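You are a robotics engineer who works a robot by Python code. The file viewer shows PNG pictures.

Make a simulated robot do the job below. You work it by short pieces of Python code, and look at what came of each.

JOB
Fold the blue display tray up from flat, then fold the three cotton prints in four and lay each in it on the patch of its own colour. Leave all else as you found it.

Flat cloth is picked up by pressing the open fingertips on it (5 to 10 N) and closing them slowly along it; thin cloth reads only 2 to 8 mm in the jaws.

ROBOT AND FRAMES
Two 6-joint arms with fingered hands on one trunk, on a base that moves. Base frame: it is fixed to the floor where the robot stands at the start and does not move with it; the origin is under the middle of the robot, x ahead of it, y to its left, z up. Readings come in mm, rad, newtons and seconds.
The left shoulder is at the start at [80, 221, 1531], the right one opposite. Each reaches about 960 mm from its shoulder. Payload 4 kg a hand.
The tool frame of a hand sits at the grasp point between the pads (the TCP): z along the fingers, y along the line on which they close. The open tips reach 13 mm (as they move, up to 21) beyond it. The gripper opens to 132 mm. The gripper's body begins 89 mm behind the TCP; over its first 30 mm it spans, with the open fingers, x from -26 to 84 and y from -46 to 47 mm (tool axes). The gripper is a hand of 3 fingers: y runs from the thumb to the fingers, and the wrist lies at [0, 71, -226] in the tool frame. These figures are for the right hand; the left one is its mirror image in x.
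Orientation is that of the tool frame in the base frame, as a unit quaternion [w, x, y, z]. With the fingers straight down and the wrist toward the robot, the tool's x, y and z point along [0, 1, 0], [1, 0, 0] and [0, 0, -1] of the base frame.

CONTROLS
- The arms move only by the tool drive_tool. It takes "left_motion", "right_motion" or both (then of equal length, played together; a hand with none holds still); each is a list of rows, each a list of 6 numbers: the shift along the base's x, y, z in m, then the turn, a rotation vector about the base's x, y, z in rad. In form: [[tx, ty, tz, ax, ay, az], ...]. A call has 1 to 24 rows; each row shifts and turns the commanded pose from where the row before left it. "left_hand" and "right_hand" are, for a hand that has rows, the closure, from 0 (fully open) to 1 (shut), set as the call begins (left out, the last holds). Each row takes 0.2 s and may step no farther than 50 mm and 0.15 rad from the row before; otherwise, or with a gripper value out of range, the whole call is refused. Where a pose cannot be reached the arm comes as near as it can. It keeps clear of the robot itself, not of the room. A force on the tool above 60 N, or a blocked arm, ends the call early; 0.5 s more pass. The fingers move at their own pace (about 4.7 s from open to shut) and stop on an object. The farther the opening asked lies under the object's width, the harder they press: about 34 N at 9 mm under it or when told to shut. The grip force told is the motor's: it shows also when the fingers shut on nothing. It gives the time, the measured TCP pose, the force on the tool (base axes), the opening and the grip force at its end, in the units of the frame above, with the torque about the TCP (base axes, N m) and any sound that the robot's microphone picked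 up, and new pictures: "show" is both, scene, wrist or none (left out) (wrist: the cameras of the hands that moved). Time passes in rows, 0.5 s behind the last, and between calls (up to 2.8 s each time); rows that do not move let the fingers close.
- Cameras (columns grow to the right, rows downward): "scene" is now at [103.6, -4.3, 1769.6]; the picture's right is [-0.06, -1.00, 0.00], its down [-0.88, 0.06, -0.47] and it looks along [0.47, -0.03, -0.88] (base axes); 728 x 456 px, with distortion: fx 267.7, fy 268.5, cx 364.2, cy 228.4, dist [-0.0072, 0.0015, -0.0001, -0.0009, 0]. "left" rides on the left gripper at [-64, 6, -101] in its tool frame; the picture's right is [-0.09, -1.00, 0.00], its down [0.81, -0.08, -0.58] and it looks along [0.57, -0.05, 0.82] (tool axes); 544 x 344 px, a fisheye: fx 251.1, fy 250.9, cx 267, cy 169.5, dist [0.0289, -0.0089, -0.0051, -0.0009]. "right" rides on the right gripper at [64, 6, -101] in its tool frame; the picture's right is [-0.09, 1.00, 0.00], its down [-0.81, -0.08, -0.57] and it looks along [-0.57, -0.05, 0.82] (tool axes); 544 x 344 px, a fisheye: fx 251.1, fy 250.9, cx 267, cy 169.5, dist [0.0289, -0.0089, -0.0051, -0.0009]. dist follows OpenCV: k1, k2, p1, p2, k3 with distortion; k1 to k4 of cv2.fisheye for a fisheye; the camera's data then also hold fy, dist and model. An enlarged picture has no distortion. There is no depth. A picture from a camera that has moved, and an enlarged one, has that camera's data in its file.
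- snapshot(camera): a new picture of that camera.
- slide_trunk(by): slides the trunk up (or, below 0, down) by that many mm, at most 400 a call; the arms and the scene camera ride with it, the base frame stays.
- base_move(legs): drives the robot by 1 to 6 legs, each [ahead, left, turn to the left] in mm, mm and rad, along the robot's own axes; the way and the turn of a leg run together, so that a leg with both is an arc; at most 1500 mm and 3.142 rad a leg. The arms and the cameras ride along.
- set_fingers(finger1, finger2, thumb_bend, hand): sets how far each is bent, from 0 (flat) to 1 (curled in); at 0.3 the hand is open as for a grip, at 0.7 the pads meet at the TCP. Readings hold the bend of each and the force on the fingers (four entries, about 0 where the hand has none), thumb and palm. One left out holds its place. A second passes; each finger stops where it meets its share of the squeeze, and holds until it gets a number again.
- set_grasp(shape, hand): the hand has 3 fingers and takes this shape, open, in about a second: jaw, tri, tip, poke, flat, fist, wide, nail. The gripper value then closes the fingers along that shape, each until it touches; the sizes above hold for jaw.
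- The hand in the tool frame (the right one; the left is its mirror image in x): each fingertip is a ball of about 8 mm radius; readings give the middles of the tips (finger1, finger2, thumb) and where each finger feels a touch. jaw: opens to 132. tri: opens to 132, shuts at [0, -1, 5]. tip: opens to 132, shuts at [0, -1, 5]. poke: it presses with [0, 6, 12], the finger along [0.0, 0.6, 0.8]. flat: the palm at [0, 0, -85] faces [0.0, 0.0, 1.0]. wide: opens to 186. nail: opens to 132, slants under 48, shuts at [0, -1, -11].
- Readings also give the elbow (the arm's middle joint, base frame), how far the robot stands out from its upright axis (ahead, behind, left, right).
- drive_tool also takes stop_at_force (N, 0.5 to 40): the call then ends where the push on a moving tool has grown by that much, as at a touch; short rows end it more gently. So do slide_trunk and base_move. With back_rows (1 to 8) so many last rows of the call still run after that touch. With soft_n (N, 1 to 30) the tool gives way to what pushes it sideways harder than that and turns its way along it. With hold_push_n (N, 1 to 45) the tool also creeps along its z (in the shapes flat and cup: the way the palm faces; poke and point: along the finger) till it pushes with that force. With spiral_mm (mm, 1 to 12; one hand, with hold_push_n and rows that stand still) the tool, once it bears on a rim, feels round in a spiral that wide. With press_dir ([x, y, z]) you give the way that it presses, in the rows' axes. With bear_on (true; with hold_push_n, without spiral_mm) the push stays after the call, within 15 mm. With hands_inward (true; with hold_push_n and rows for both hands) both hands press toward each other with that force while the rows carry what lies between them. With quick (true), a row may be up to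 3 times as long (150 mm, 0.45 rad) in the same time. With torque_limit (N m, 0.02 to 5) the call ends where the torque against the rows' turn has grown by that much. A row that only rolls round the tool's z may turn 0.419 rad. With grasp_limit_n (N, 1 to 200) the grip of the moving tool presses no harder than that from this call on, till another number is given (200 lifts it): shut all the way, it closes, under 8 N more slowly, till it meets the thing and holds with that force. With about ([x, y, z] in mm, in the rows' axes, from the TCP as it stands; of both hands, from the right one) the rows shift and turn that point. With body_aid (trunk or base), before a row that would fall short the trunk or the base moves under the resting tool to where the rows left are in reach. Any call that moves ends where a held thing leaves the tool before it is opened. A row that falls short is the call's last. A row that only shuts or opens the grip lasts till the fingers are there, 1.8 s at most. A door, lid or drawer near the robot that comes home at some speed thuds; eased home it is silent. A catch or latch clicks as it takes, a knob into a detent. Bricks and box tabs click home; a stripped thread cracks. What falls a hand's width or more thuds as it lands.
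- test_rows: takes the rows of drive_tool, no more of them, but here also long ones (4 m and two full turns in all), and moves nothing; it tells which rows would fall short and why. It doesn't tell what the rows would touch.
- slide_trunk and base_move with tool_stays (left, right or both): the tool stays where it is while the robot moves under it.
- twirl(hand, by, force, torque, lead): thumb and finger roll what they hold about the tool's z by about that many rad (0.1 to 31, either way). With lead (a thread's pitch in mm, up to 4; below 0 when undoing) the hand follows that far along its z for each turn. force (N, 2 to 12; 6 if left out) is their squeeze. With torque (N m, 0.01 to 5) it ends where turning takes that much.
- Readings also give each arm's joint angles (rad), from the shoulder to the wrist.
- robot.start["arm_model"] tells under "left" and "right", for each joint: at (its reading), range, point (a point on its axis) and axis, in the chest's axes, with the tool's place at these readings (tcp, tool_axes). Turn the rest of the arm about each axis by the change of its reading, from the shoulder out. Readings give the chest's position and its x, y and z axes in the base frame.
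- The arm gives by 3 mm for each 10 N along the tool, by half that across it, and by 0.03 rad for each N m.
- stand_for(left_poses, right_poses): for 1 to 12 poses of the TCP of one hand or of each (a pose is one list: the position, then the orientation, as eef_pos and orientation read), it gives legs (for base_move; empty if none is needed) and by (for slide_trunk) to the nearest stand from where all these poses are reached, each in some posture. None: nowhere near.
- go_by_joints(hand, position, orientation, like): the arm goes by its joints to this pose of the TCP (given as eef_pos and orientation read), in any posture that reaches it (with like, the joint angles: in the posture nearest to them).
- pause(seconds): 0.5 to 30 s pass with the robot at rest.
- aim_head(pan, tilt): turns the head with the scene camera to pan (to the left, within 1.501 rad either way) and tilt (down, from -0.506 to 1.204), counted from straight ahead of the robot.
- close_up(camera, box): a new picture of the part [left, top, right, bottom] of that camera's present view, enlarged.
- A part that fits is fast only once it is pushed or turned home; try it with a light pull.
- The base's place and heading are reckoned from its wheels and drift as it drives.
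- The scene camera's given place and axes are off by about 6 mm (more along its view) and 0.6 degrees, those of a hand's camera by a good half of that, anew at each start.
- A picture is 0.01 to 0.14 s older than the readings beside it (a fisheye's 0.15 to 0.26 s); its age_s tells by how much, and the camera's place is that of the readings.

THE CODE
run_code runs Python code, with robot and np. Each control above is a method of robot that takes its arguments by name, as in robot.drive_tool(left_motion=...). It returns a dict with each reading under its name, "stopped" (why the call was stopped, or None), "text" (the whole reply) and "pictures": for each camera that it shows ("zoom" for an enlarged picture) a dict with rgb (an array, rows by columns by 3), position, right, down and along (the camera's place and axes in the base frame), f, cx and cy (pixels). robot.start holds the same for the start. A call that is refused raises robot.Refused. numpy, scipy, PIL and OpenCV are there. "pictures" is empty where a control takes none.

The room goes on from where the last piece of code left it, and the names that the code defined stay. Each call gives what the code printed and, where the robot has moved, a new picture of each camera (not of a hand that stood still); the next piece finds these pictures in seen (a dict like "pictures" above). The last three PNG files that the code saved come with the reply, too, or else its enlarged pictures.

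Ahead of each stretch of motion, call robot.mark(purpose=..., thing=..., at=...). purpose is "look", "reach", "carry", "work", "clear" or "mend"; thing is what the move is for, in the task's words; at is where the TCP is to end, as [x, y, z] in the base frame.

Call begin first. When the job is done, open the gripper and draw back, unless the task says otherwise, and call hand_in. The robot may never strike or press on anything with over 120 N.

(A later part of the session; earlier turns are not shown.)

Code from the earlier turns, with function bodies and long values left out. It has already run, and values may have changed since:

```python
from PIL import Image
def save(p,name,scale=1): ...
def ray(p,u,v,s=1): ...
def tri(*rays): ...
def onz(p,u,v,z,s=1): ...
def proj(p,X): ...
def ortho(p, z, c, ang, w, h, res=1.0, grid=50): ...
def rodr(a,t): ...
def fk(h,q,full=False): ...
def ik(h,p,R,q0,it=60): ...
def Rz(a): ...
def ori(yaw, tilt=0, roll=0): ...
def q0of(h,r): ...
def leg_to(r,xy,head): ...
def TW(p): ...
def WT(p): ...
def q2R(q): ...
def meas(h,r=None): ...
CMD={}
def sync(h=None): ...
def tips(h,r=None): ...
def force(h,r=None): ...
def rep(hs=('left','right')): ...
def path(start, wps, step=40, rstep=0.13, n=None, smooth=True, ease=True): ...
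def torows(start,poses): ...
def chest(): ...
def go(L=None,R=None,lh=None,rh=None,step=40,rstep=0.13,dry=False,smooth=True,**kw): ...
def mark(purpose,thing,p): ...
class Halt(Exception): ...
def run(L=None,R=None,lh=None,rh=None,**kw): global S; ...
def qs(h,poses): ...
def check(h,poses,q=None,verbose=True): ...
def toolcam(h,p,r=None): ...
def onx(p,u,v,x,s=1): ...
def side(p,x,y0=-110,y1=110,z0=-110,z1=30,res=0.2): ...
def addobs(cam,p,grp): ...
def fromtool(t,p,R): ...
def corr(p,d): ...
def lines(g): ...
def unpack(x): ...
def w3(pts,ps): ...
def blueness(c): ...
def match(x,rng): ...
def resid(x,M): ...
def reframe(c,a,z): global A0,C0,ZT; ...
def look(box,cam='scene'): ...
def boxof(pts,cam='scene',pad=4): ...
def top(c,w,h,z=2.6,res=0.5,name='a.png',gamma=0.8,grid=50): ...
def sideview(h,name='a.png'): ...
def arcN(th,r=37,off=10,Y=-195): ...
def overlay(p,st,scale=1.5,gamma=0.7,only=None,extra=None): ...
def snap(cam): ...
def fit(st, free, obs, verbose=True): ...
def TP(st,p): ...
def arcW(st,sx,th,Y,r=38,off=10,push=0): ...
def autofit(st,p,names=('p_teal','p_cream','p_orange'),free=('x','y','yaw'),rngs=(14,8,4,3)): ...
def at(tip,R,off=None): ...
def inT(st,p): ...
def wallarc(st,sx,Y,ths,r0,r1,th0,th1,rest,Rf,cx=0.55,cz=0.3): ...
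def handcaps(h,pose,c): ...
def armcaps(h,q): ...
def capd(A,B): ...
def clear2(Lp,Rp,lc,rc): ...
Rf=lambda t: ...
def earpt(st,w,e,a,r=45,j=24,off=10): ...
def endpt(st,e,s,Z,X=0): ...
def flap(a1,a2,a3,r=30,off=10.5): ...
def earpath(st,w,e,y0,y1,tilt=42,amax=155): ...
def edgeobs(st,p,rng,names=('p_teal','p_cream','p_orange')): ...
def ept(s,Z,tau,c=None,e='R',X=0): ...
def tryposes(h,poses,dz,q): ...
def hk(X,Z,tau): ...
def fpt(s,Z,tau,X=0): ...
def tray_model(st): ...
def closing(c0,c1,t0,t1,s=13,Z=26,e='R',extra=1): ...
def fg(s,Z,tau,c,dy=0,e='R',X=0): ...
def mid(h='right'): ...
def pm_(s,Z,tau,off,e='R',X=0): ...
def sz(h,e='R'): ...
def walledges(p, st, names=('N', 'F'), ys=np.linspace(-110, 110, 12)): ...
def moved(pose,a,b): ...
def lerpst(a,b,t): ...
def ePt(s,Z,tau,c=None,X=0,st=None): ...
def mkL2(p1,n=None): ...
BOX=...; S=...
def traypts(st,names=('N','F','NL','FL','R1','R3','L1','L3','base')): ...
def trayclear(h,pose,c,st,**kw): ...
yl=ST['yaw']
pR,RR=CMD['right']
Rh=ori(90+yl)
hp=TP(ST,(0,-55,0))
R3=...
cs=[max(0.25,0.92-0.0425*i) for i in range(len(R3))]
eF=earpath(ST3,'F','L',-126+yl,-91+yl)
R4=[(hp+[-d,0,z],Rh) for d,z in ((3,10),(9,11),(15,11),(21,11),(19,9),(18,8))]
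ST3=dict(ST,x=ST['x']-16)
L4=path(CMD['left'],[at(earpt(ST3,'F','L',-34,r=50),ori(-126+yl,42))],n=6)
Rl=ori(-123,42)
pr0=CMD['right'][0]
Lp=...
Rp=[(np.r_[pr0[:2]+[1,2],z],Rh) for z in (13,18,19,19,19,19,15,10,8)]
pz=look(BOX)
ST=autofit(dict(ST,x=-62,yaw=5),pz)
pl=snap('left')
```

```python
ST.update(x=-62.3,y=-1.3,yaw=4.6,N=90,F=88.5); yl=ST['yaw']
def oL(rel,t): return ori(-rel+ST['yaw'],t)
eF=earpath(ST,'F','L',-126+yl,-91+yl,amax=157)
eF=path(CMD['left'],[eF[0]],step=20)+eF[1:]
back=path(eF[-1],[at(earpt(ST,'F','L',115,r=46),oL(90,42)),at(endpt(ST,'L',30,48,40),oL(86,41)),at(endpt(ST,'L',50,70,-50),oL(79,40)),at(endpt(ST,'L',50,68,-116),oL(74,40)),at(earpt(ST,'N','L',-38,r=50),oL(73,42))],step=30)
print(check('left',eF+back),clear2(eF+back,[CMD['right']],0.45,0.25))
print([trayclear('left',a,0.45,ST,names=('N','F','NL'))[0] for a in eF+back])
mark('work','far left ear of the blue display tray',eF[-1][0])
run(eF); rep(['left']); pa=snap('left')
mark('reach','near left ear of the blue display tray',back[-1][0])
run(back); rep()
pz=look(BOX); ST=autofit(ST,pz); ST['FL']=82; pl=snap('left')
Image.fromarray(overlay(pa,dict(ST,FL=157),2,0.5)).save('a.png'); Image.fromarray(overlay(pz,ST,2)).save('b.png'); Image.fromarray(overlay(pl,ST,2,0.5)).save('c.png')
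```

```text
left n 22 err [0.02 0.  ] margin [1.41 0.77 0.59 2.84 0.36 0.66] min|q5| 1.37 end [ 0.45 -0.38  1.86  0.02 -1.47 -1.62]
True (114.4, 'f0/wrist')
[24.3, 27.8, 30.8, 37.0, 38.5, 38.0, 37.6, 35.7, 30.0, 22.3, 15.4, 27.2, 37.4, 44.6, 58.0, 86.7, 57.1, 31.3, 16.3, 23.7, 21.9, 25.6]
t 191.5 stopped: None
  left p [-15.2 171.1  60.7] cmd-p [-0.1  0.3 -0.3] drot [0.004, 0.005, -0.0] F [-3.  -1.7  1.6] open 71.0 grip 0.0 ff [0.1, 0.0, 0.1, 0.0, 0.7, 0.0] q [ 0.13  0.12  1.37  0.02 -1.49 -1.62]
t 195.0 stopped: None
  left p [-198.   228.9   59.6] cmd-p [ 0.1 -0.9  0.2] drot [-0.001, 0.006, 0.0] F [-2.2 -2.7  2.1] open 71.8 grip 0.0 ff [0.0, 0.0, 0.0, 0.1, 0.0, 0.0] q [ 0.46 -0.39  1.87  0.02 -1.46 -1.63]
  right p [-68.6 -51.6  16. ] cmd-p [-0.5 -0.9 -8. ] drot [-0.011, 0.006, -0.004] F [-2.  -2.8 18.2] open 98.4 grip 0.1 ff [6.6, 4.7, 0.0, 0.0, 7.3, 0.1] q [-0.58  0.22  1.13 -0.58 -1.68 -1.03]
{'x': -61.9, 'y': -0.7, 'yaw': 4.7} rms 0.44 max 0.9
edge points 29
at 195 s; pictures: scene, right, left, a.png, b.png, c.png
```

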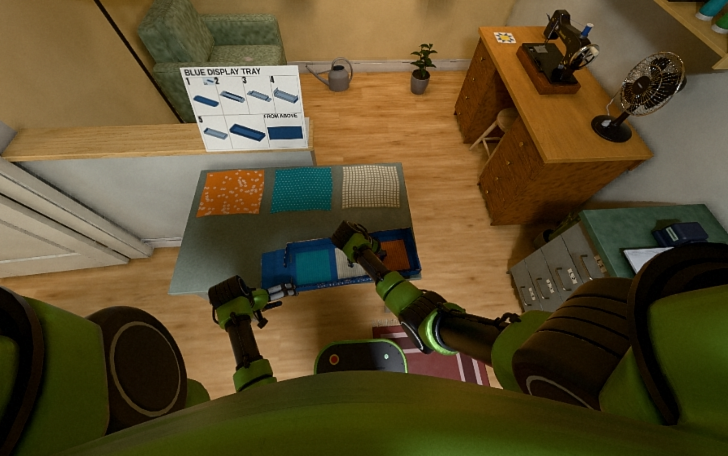

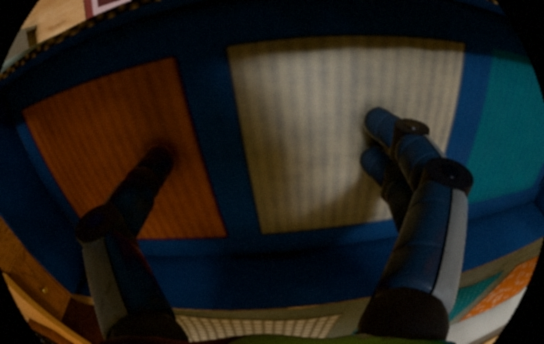

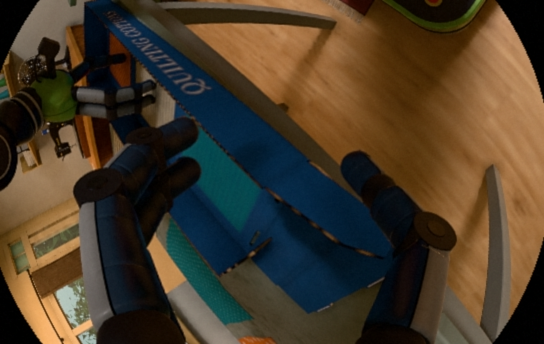

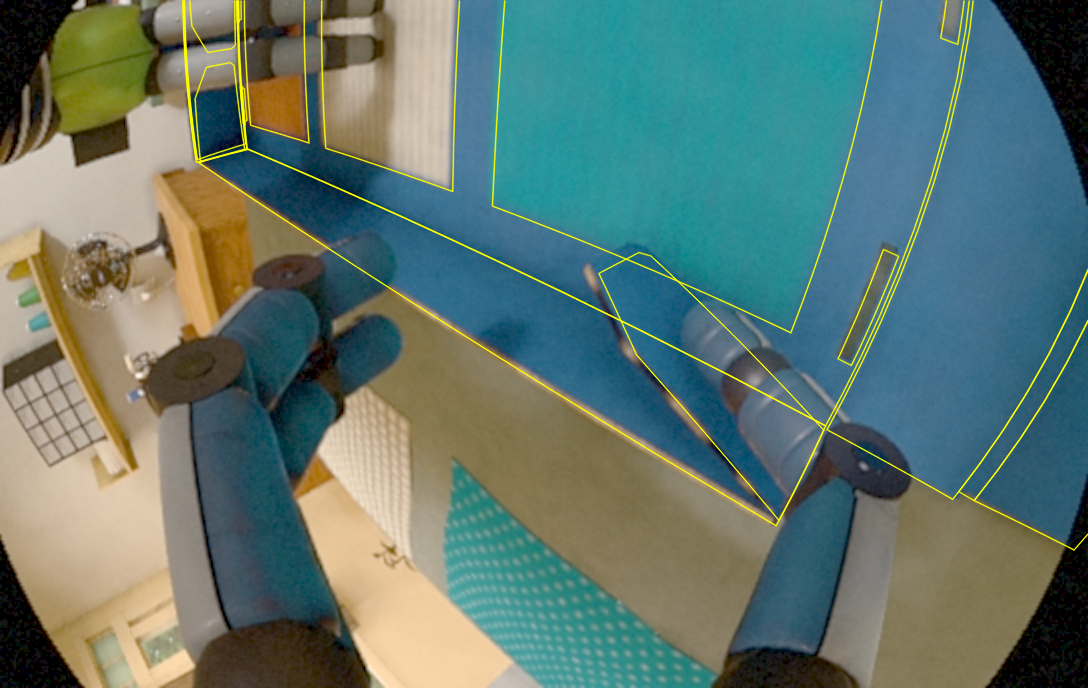

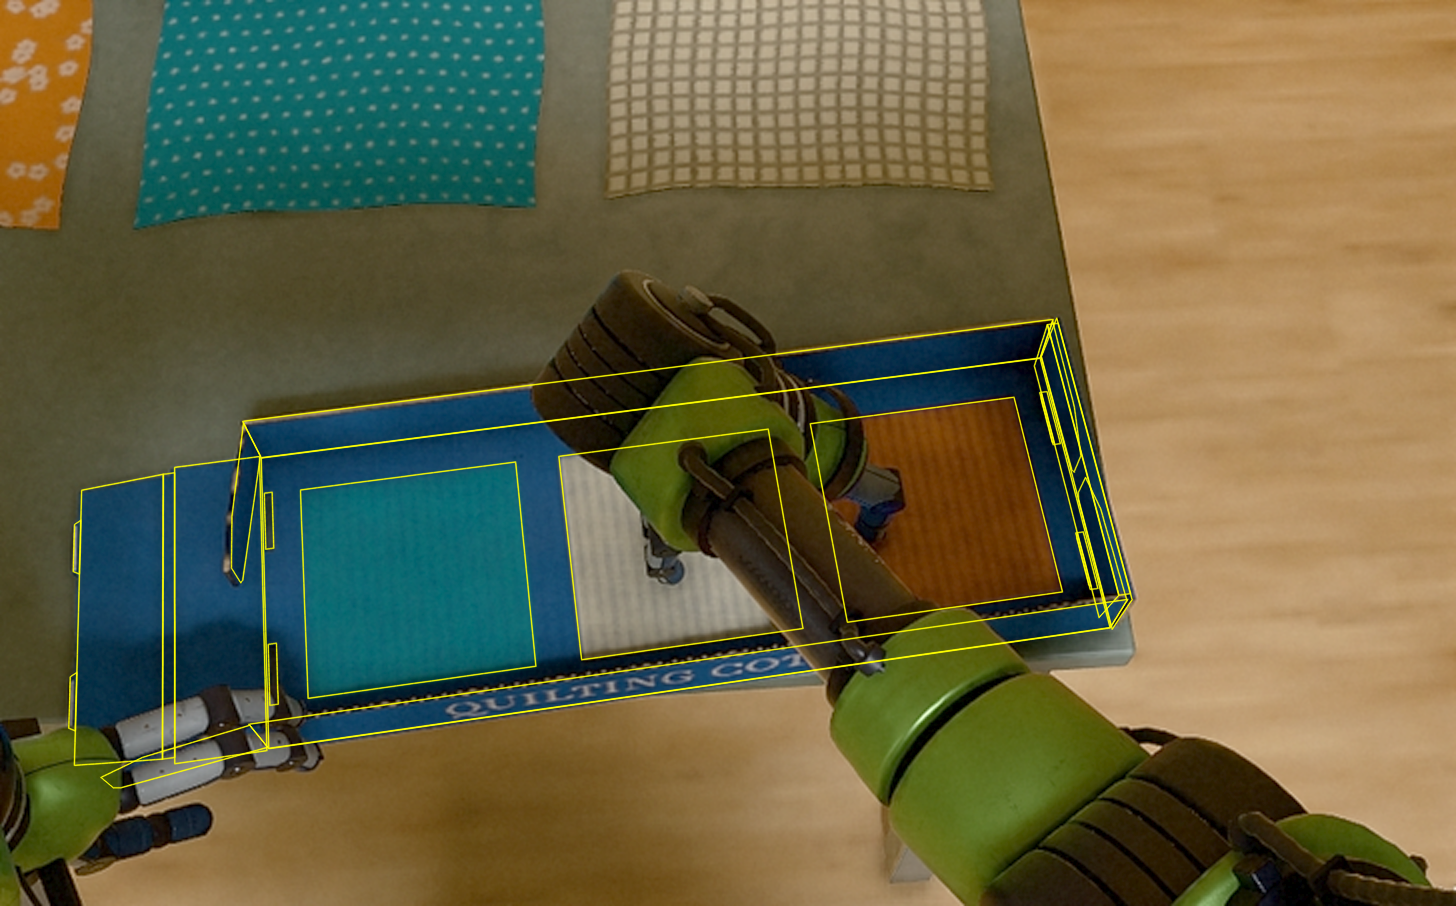

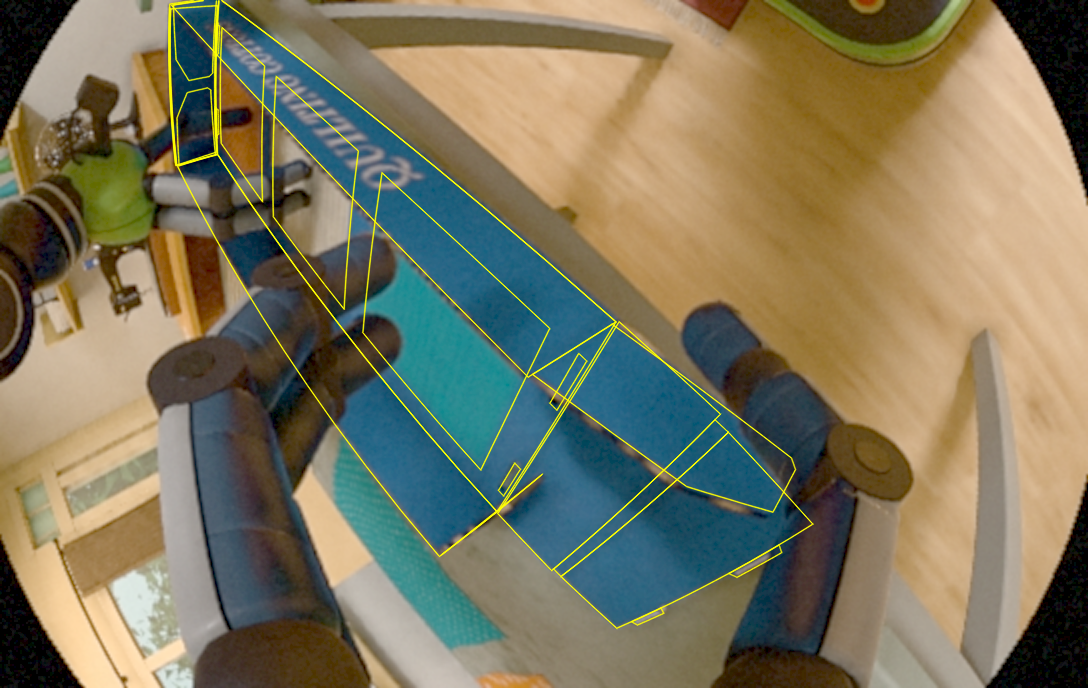

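```python
ST.update(x=-62.0,y=-0.8,yaw=4.65,FL=81); yl=ST['yaw']
pe=top((-120,420),400,160,z=0,res=0.4,name='c.png')
eN=earpath(ST,'N','L',-73+yl,-95+yl,amax=159)
Re=oL(90,50)
back=path(eN[-1],[at(earpt(ST,'N','L',112,r=46),oL(95,42)),at(endpt(ST,'L',42,36,-35),oL(93,44)),at(endpt(ST,'L',95,28,-60),oL(91,48)),at(endpt(ST,'L',124,8,-76),Re),at(endpt(ST,'L',118,-15,-76),Re),at(endpt(ST,'L',95,-17,-75),Re)],step=24)
print(check('left',eN+back),clear2(eN+back,[CMD['right']],0.45,0.25))
print([trayclear('left',a,0.45,ST,names=('N','F','FL','L3'))[0] for a in eN+back])
mark('work','near left ear of the blue display tray',eN[-1][0])
run(eN); rep(['left']); pa=snap('left')
mark('reach','left end wall of the blue display tray',back[-1][0])
run(back); rep(); print(inT(ST,tips('left')),tips('left'))
pz=look(BOX); ST=autofit(ST,pz); ST['NL']=82; pl=snap('left')
Image.fromarray(overlay(pz,ST,2)).save('b.png'); Image.fromarray(overlay(pl,ST,2,0.5)).save('a.png')
```

```text
left n 21 err [0.01 0.  ] margin [1.15 0.81 0.73 2.73 0.44 0.8 ] min|q5| 1.44 end [ 0.65 -0.07  1.43  0.13 -1.44 -2.15]
True (110.6, 'f0/wrist')
[28.5, 20.1, 17.4, 20.6, 28.5, 37.2, 37.0, 31.6, 24.6, 16.7, 25.6, 37.1, 36.0, 30.8, 24.2, 27.9, 17.0, 12.7, 10.7, 9.2, 1.6]
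t 197.5 stopped: None
  left p [-139.2  161.3   59.6] cmd-p [-0.7 -0.3  0.2] drot [0.004, 0.003, 0.001] F [-1.6 -1.1  1. ] open 70.3 grip 0.1 ff [0.1, 0.0, 0.1, 0.0, 0.7, 0.0] q [ 0.14 -0.19  1.71  0.02 -1.51 -1.7 ]
t 201.0 stopped: None
  left p [-160.9  297.    20.2] cmd-p [-0.6 -0.  -0.1] drot [-0.0, 0.001, -0.003] F [-2.  -2.4  2. ] open 72.7 grip 0.1 ff [0.1, 0.0, 0.0, 0.0, 0.1, 0.1] q [ 0.66 -0.07  1.44  0.13 -1.44 -2.15]
  right p [-68.5 -51.5  16.1] cmd-p [-0.7 -1.  -8.1] drot [-0.008, 0.001, -0.004] F [-2.4 -2.6 19.1] open 98.6 grip 0.2 ff [11.7, 0.0, 0.1, 0.0, 7.3, 0.0] q [-0.58  0.22  1.13 -0.58 -1.68 -1.04]
[[-85.97 272.53  50.26]
 [-62.17 272.65  50.86]
 [-74.74 331.19 -18.02]] [[-169.78  263.87   50.26]
 [-146.07  265.91   50.86]
 [-163.34  323.24  -18.02]]
{'x': -61.7, 'y': -0.7, 'yaw': 4.7} rms 0.44 max 0.8
edge points 28
at 201 s; pictures: scene, left, c.png, b.png, a.png
```

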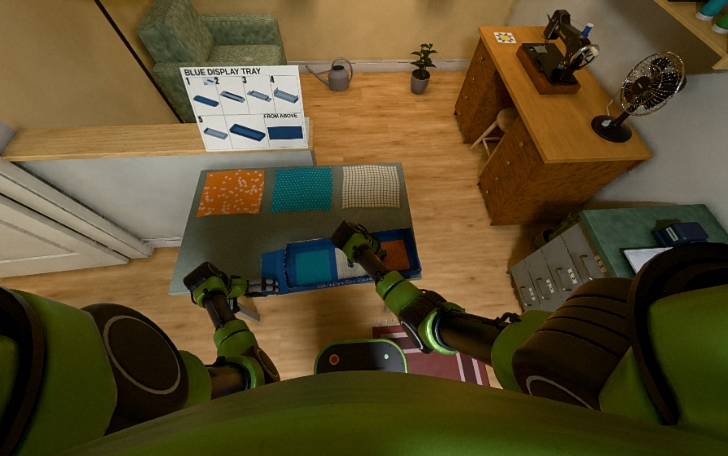

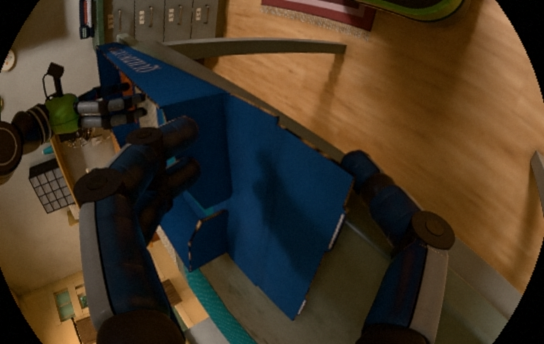

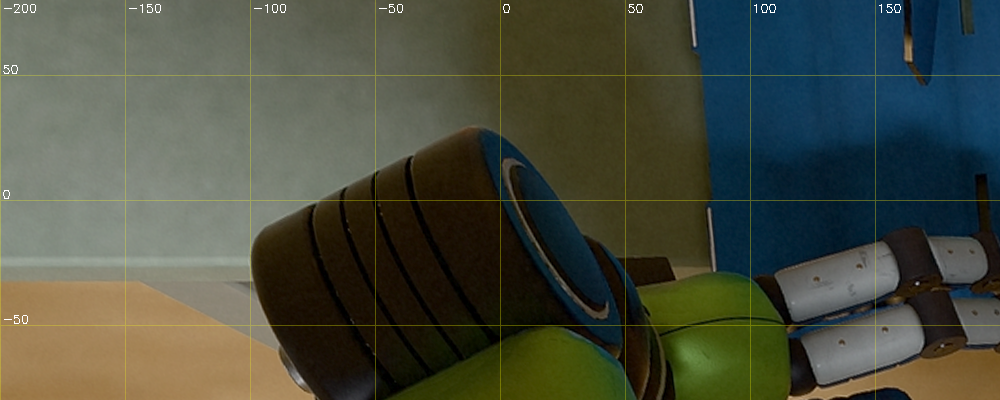

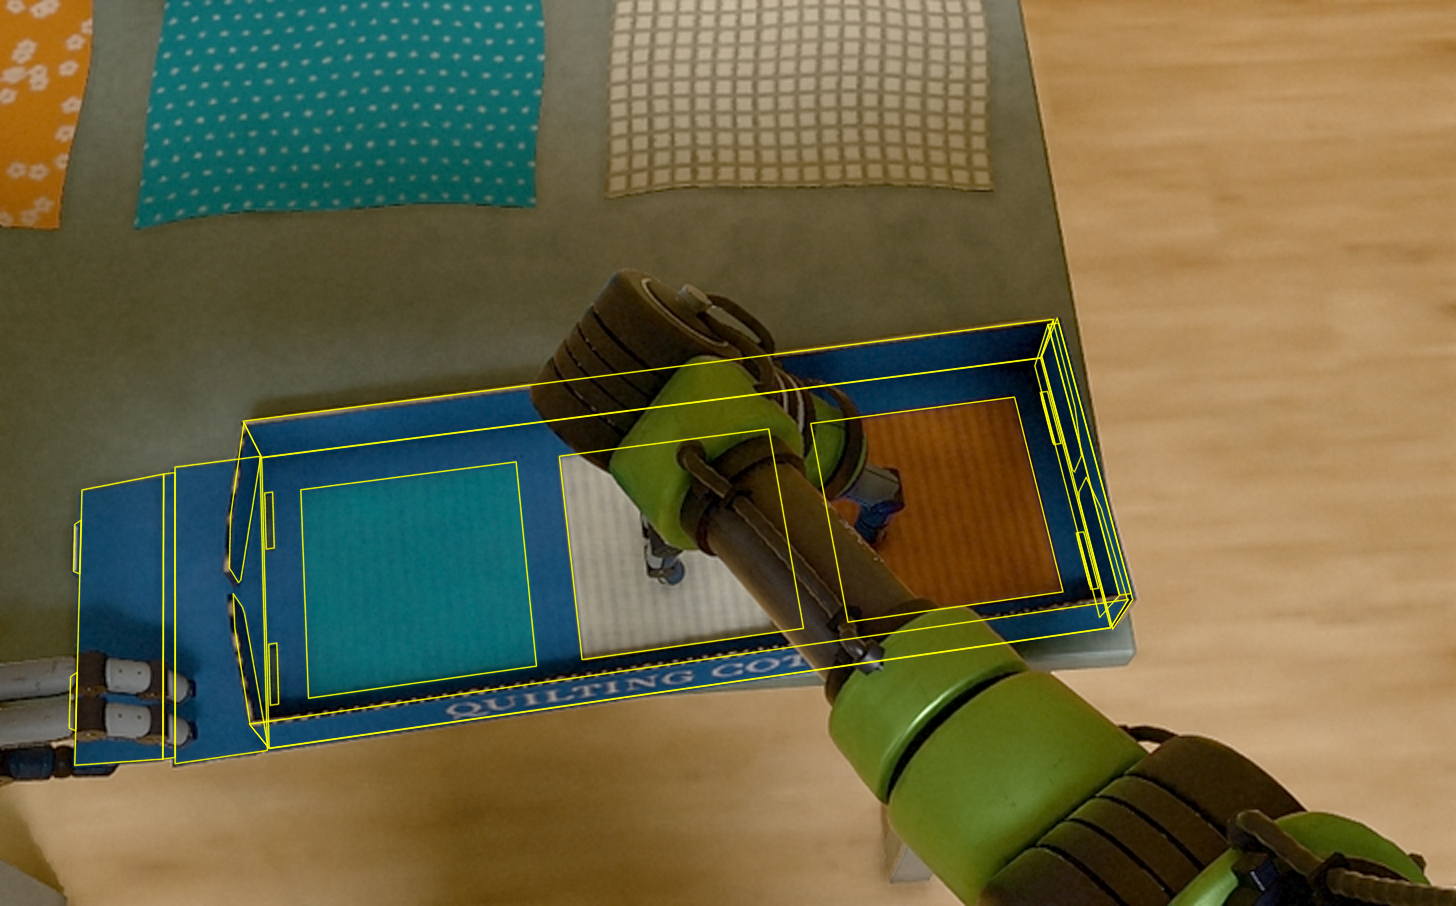

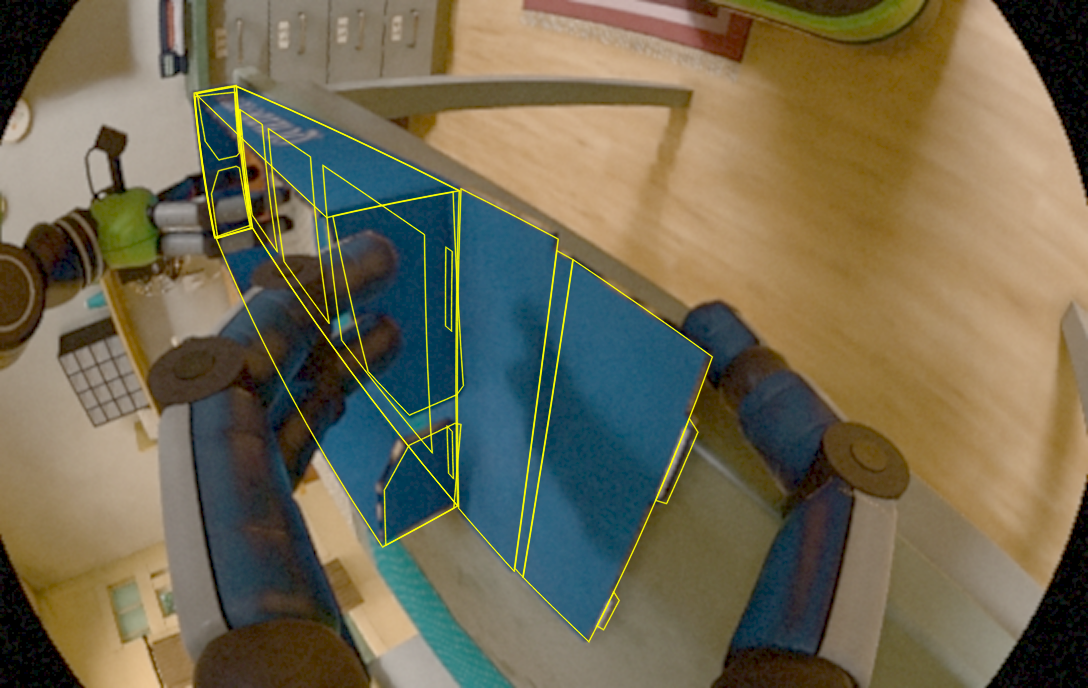

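```python
ST.update(x=-61.9,y=-0.8,yaw=4.7)
keys=np.array([(-3,0,0,36,50,-72),(15,6,5,35,50,-68),(30,12,10,33,50,-52),(45,16,14,32,50,-33),(60,20,17,31,50,-15),(75,21,18,30,49,-4),(88,23,19,30,47,0),(90,37,25,30,43,0),(90,50,30,30,38,0)],float)
cur=[ePt(*flap(*a[:3],r=a[3]),a[4],X=a[5]) for a in keys]+[ePt(-32,65,36),ePt(-32,59,35)]
print([np.round(flap(*a[:3],r=a[3])) for a in keys])
cur=path(CMD['left'],cur,step=19)
print(check('left',cur),clear2(cur,[CMD['right']],0.45,0.25))
mark('work','left end wall of the blue display tray',cur[-1][0])
run(cur); rep(); print(sz('left','L'))
pz=look(BOX); ST=autofit(ST,pz); pl=snap('left'); s5=dict(ST,L1=90,L2=55,L3=40,NL=90,FL=90)
LB=[262,232,317,297]
Image.fromarray(overlay(look(LB),s5,1.6,0.55)).save('b.png'); Image.fromarray(overlay(pl,s5,2,0.5)).save('a.png')
```

```text
[array([ 92., -13.]), array([91., 24.]), array([77., 52.]), array([58., 72.]), array([33., 85.]), array([10., 89.]), array([-11.,  89.]), array([-25.,  82.]), array([-32.,  73.])]
left n 14 err [0.01 0.  ] margin [1.23 1.06 0.85 2.72 0.3  0.87] min|q5| 1.46 end [ 0.06 -0.05  1.67 -0.11 -1.63 -1.53]
True (87.7, 'f0/wrist')
t 204.4 stopped: None
  left p [-74.4 167.9  90.7] cmd-p [-1.4 -0.2 -2.5] drot [0.0, 0.005, -0.002] F [-1.3 -0.9  4.4] open 69.6 grip 0.0 ff [0.1, 0.0, 0.1, 0.0, 3.1, 0.0] q [ 0.06 -0.06  1.69 -0.11 -1.63 -1.53]
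  right p [-68.4 -51.5  15.8] cmd-p [-0.7 -1.1 -7.8] drot [-0.008, 0.003, -0.004] F [-2.2 -2.4 18.2] open 97.7 grip 0.1 ff [6.8, 4.1, 0.0, 0.1, 7.6, 0.0] q [-0.58  0.22  1.12 -0.58 -1.68 -1.03]
[(-105.3, 111.4, -10.2), (-105.3, 112.0, 13.6), (-33.4, 63.0, 2.3)]
{'x': -61.7, 'y': -0.5, 'yaw': 4.8} rms 0.44 max 0.8
edge points 36
at 204 s; pictures: scene, left, b.png, a.png
```

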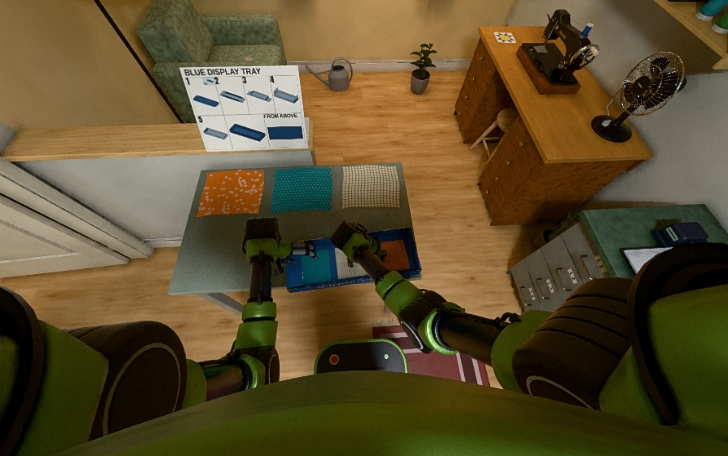

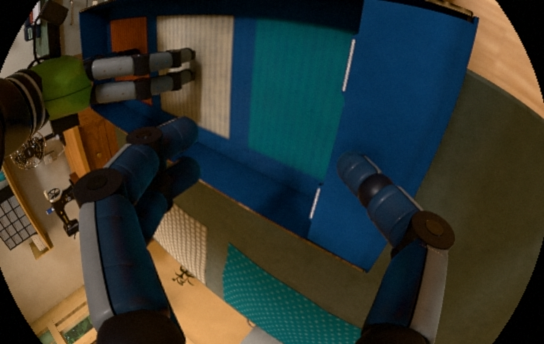

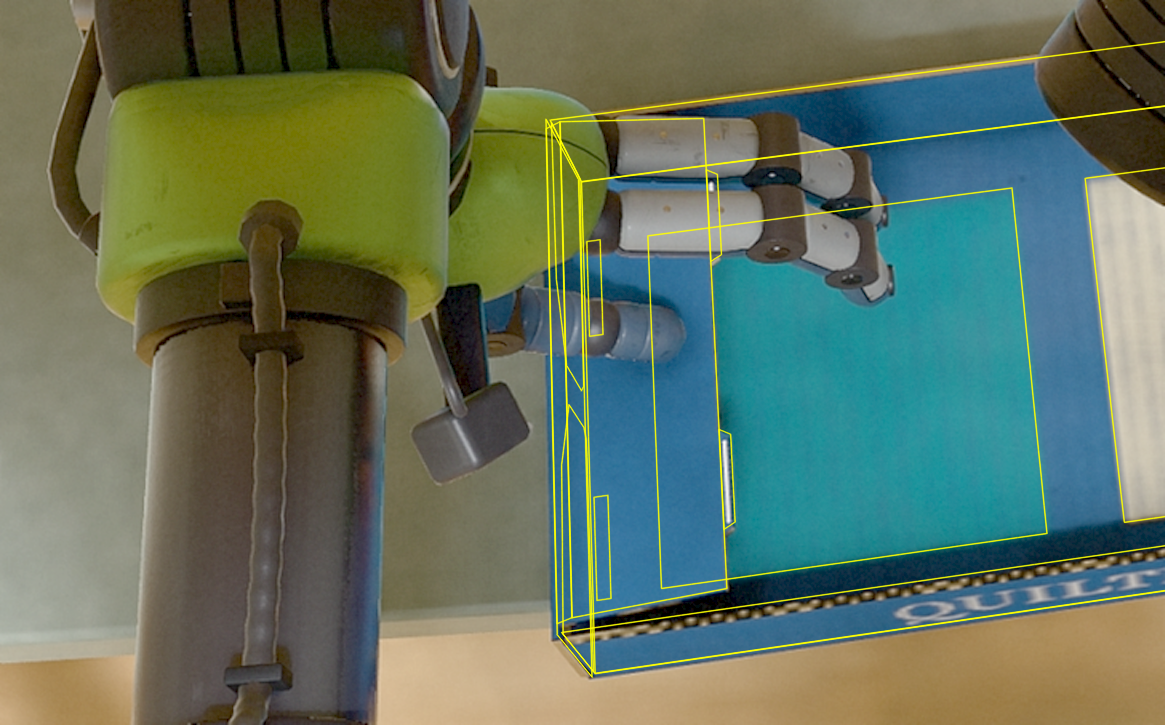

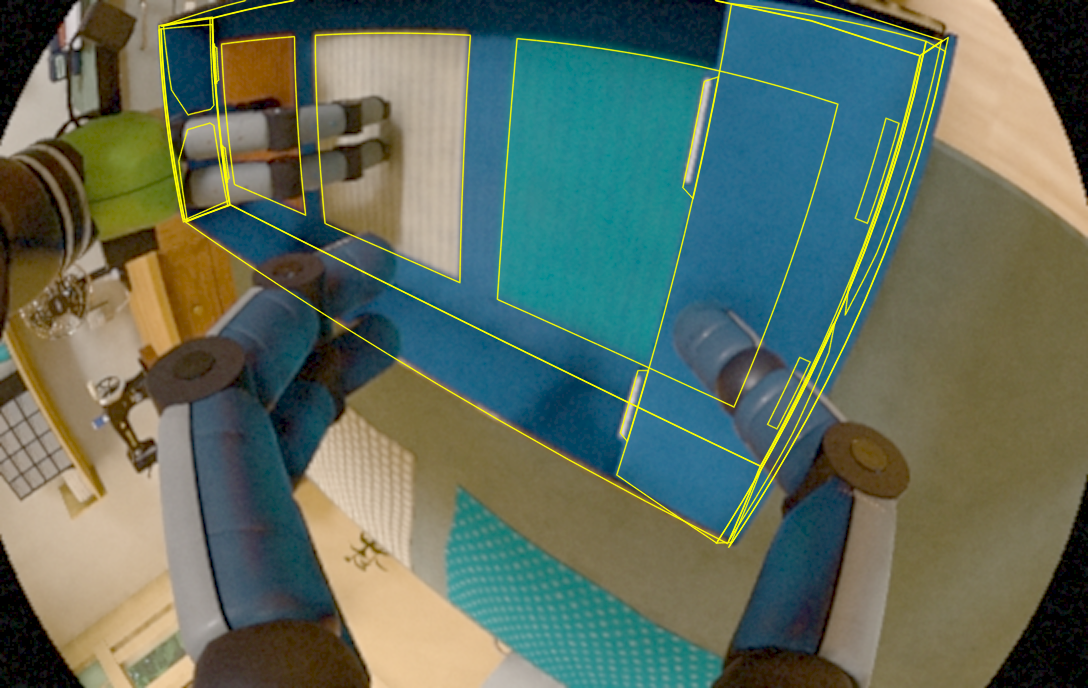

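```python
c=0.42
ret=path(CMD['left'],[ePt(-28,76,38),ePt(-10,88,44,c),ePt(18,90,49,c),ePt(48,78,53,c),ePt(72,52,56,c),ePt(66,24,57,c),ePt(54,14,58,c)],step=22)
print(check('left',ret),len(ret))
mark('reach','left end wall of the blue display tray',ret[-1][0])
run(ret,lh=c); rep(['left']); print(sz('left','L'))
pz=look(BOX); ST=autofit(ST,pz); pl=snap('left'); s5=dict(ST,L1=38,L2=30,L3=22,NL=84,FL=84)
pb=look(LB); Image.fromarray(overlay(pb,s5,1.6,0.55)).save('b.png'); Image.fromarray(overlay(pl,s5,2,0.5)).save('a.png')
```

```text
left n 10 err [0.01 0.  ] margin [1.31 1.1  0.83 2.6  0.3  0.96] min|q5| 1.52 end [ 0.53  0.09  1.3   0.27 -1.52 -2.03]
True 10
t 207.0 stopped: None
  left p [-83.7 266.7  56.4] cmd-p [-0.4 -0.  -0.3] drot [0.003, 0.001, 0.002] F [-2.6 -2.9  2.5] open 75.8 grip 0.0 ff [0.0, 0.0, 0.0, 0.1, 0.0, 0.0] q [ 0.54  0.08  1.31  0.27 -1.52 -2.04]
[(5.1, 93.2, -11.1), (4.5, 92.6, 13.0), (54.3, 13.6, 0.7)]
{'x': -61.8, 'y': -0.7, 'yaw': 4.8} rms 0.52 max 1.0
edge points 44
at 207 s; pictures: scene, left, b.png, a.png
```

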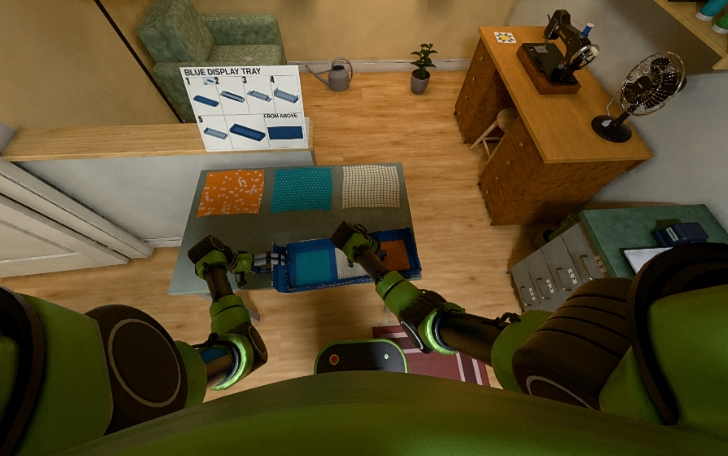

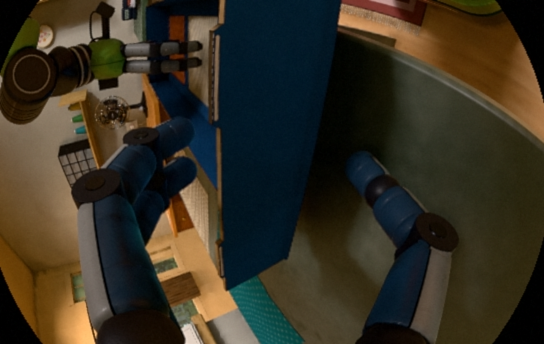

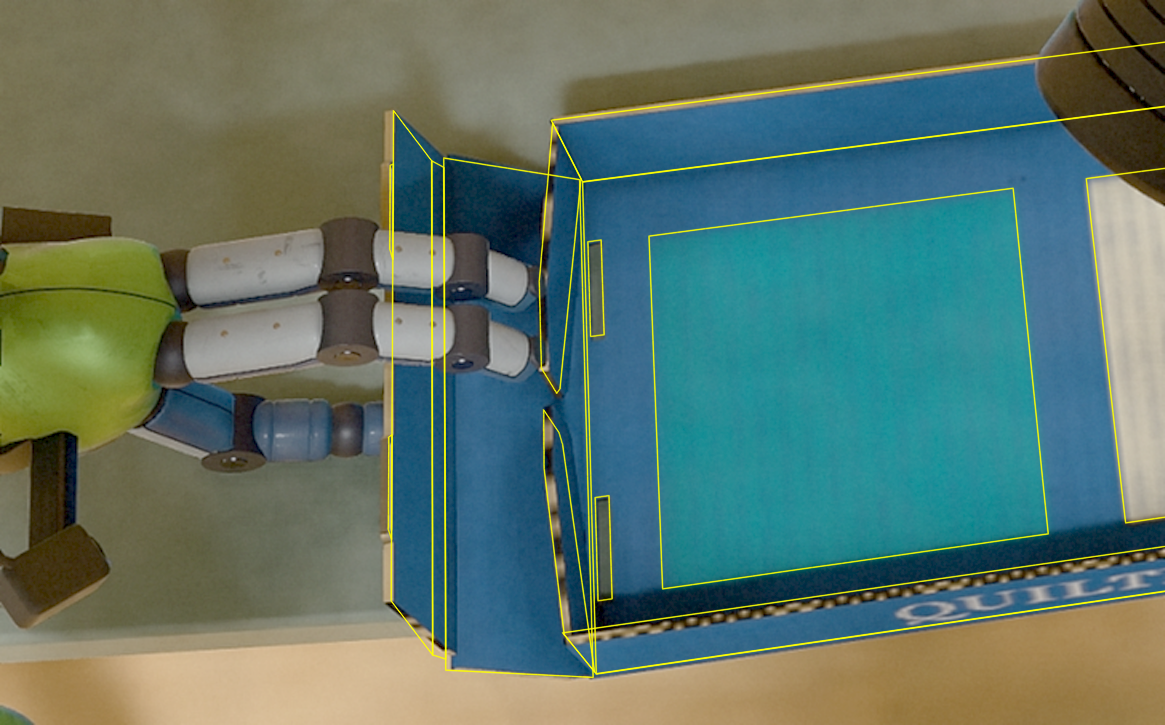

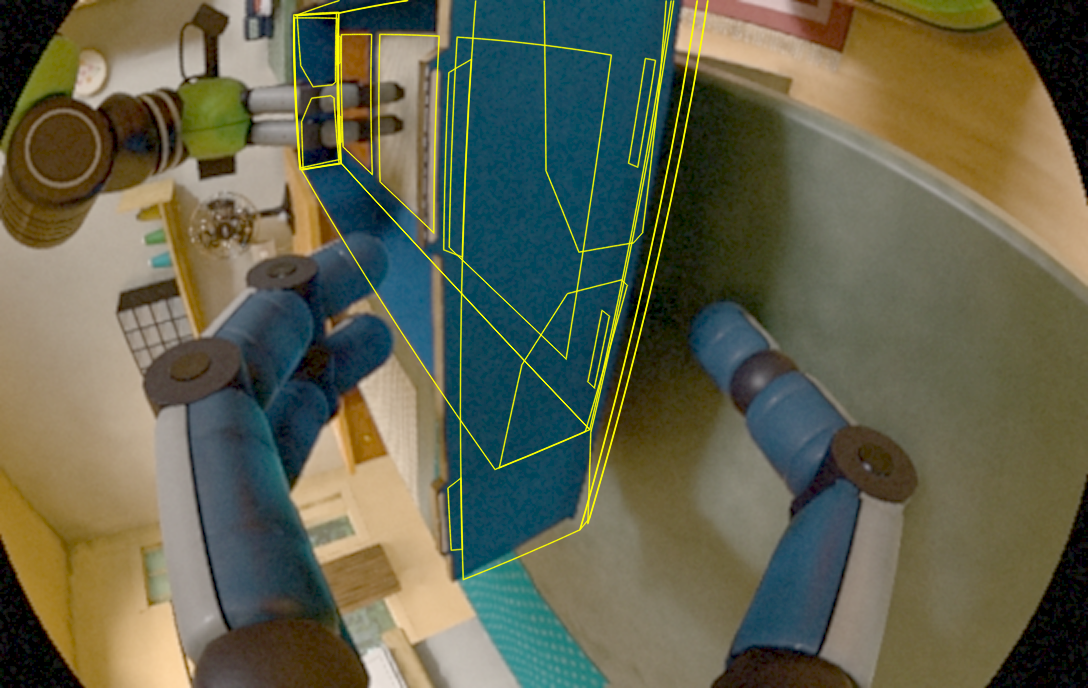

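```python
sw=[ePt(s,Z,t,c) for s,Z,t in ((46,14,58),(36,14,59),(28.5,16.5,60),(25,24,62),(18.5,30.5,64),(13.5,33.5,65),(10.3,34.5,66))]
n=8; cl=[ePt(10.3,34.5-0.1*i,66-0.4*i,0.42+0.33*min(1,(i+2)/n)) for i in range(n-1)]
ro=path(cl[-1],[ePt(10,33,48,0.75),ePt(9.8,30,31,0.75),ePt(9.5,26,20,0.75)],step=8,rstep=0.09)
print(check('left',sw+cl+ro),clear2(sw+cl+ro,[CMD['right']],0.6,0.25))
mark('work','left end wall of the blue display tray',sw[-1][0])
run(sw); rep(['left']); print(sz('left','L')); pa=snap('left')
if np.linalg.norm(force('left'))<12:
    mark('work','left inner wall of the blue display tray',ro[-1][0])
    try: run(cl+ro,lh=0.75)
    except Halt as e: print(e)
rep(); print(sz('left','L'),S['left_bend'])
pz=look(BOX); ST=autofit(ST,pz); pl=snap('left'); s5=dict(ST,L1=90,L2=68,L3=55,NL=90,FL=90)
pb=look(LB); Image.fromarray(overlay(pb,None,1.6,0.55)).save('b.png'); Image.fromarray(overlay(pl,None,2,0.5)).save('c.png'); Image.fromarray(overlay(pa,None,2,0.5)).save('a.png')
```

```text
left n 24 err [0.04 0.  ] margin [1.35 1.11 1.   2.47 0.44 0.98] min|q5| 1.5 end [ 0.04 -0.04  1.55 -0.37 -1.54 -1.49]
True (120.9, 'wrist/wrist')
t 209.0 stopped: None
  left p [-80.7 230.2  79.5] cmd-p [-0.4 -1.2 -0.4] drot [-0.003, -0.0, -0.003] F [-3.1  0.2  0.1] open 76.1 grip 0.2 ff [0.0, 0.0, 0.1, 0.1, 3.3, 0.0] q [ 0.51  0.06  1.34  0.39 -1.57 -2.  ]
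[(-26.2, 119.6, -11.0), (-26.8, 119.1, 13.1), (12.0, 34.2, 0.6)]
t 213.2 stopped: None
  left p [-80.1 221.8  42.5] cmd-p [-0.3 -0.5 -3.9] drot [0.004, 0.006, -0.004] F [-0.9  0.9  7.9] open 30.0 grip 0.3 ff [2.5, 2.9, 0.0, 0.0, 2.1, 0.0] q [ 0.05 -0.05  1.58 -0.36 -1.54 -1.5 ]
  right p [-68.2 -51.5  16. ] cmd-p [-0.9 -1.  -8. ] drot [-0.009, 0.005, -0.004] F [-1.  -3.4 17.8] open 98.4 grip 0.1 ff [11.3, 1.7, 0.0, 0.1, 5.5, 0.0] q [-0.58  0.22  1.12 -0.58 -1.68 -1.03]
[(-30.1, 43.3, -11.7), (-29.8, 44.8, 12.2), (12.9, 29.3, 0.1)] [0.65, 0.65, 0.58]
{'x': -61.6, 'y': -0.6, 'yaw': 4.7} rms 0.43 max 0.8
edge points 36
at 213 s; pictures: scene, left, b.png, c.png, a.png
```

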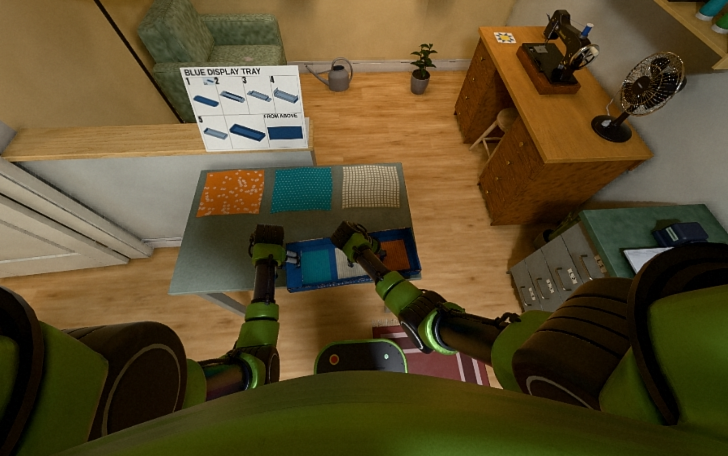

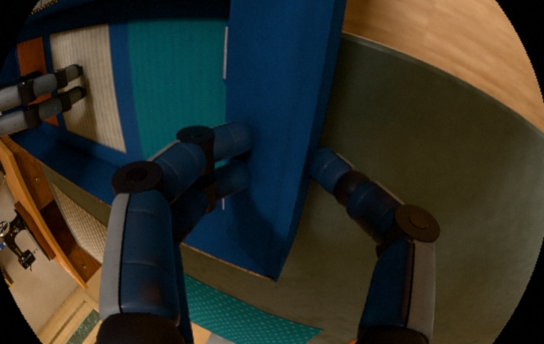

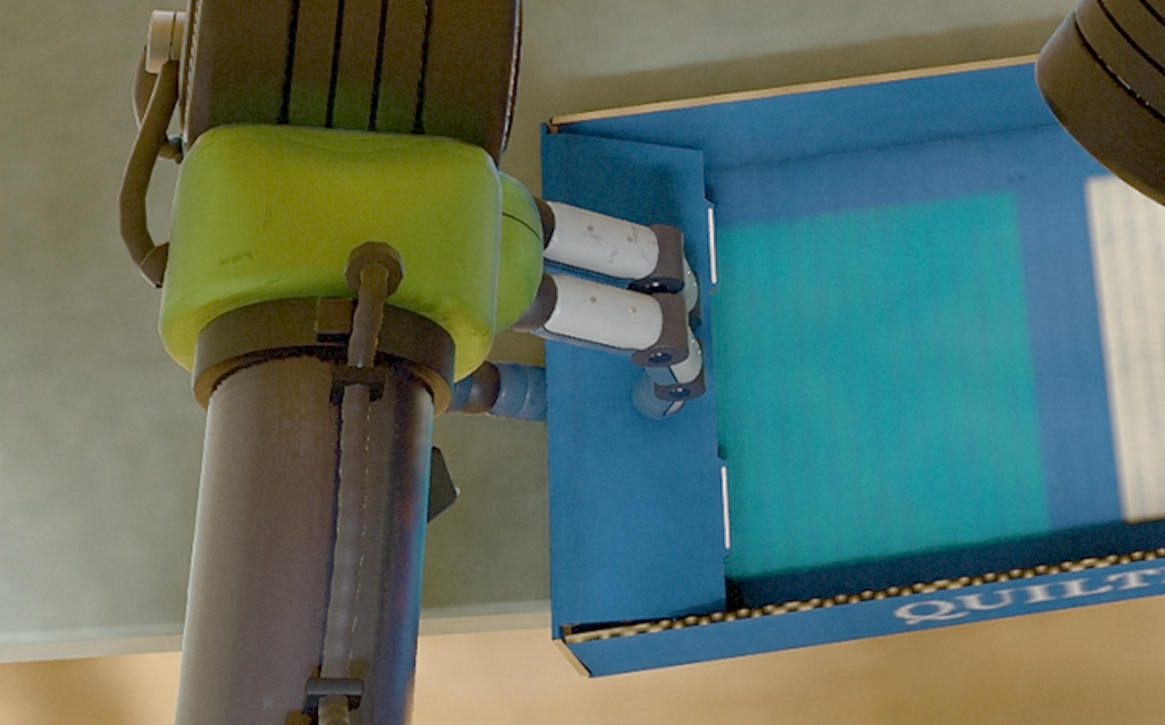

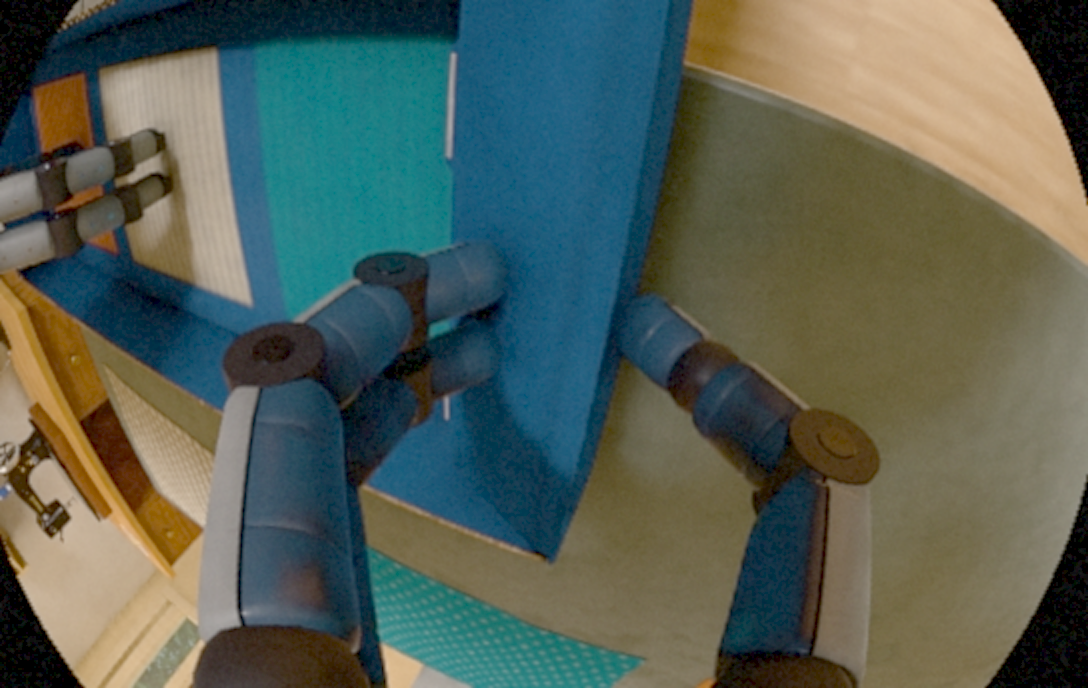

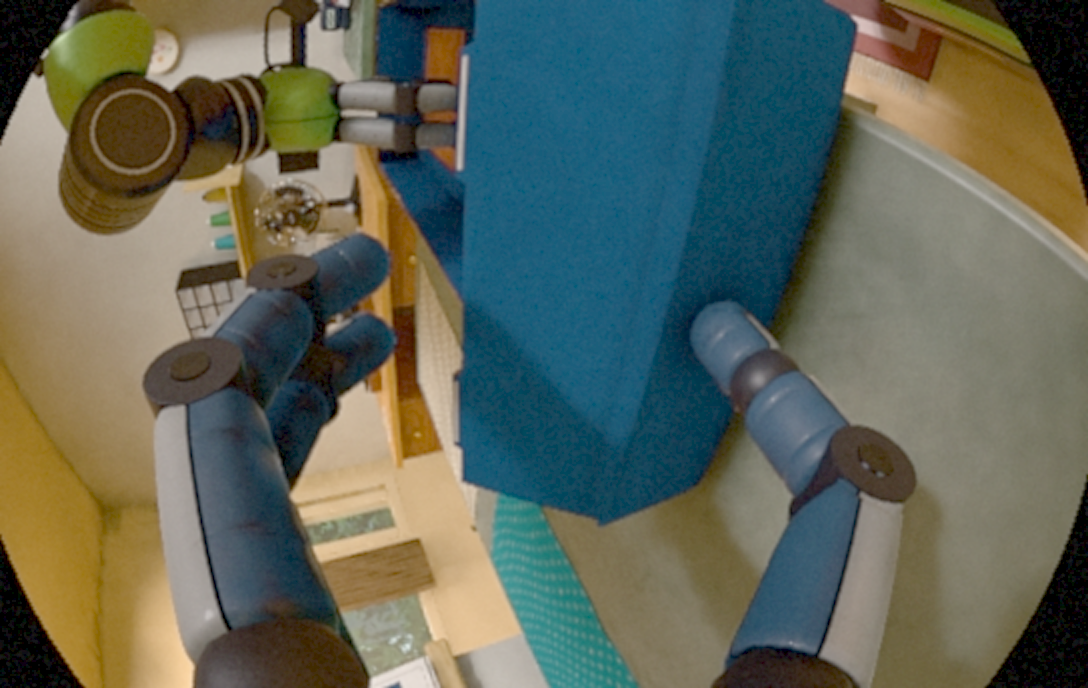

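```python
off=mid('left'); print(off)
P=path(CMD['left'],[pm_(-7.5,25,13,np.array([0,-2.5,4.0]),'L')],n=5,ease=False)
mark('work','left inner wall of the blue display tray',P[-1][0])
try: run(L=P,lh=0.83)
except Halt as e: print(e)
rep(['left']); print(sz('left','L'),S['left_bend'],S['left_fingertips'])
pl=snap('left'); pb=look(LB); Image.fromarray(overlay(pb,None,1.6,0.55)).save('b.png'); Image.fromarray(overlay(pl,None,2,0.5)).save('c.png')
```

```text
[-0.   -5.55  4.18]
t 214.6 stopped: None
  left p [-79.9 224.5  33.9] cmd-p [-0.2  0.6 -4.4] drot [0.006, 0.005, -0.001] F [-1.  -1.2  8.5] open 26.2 grip 5.0 ff [3.2, 3.1, 0.0, 0.1, 2.3, 0.0] q [-0.02 -0.04  1.53 -0.48 -1.56 -1.42]
[(-26.0, 33.2, -12.2), (-25.4, 33.0, 11.7), (12.5, 25.7, -0.4)] [0.67, 0.67, 0.6] [[-12.4, 15.7, 4.4], [11.5, 15.1, 4.6], [-0.6, -23.5, 2.8]]
at 215 s; pictures: scene, left, b.png, c.png
```

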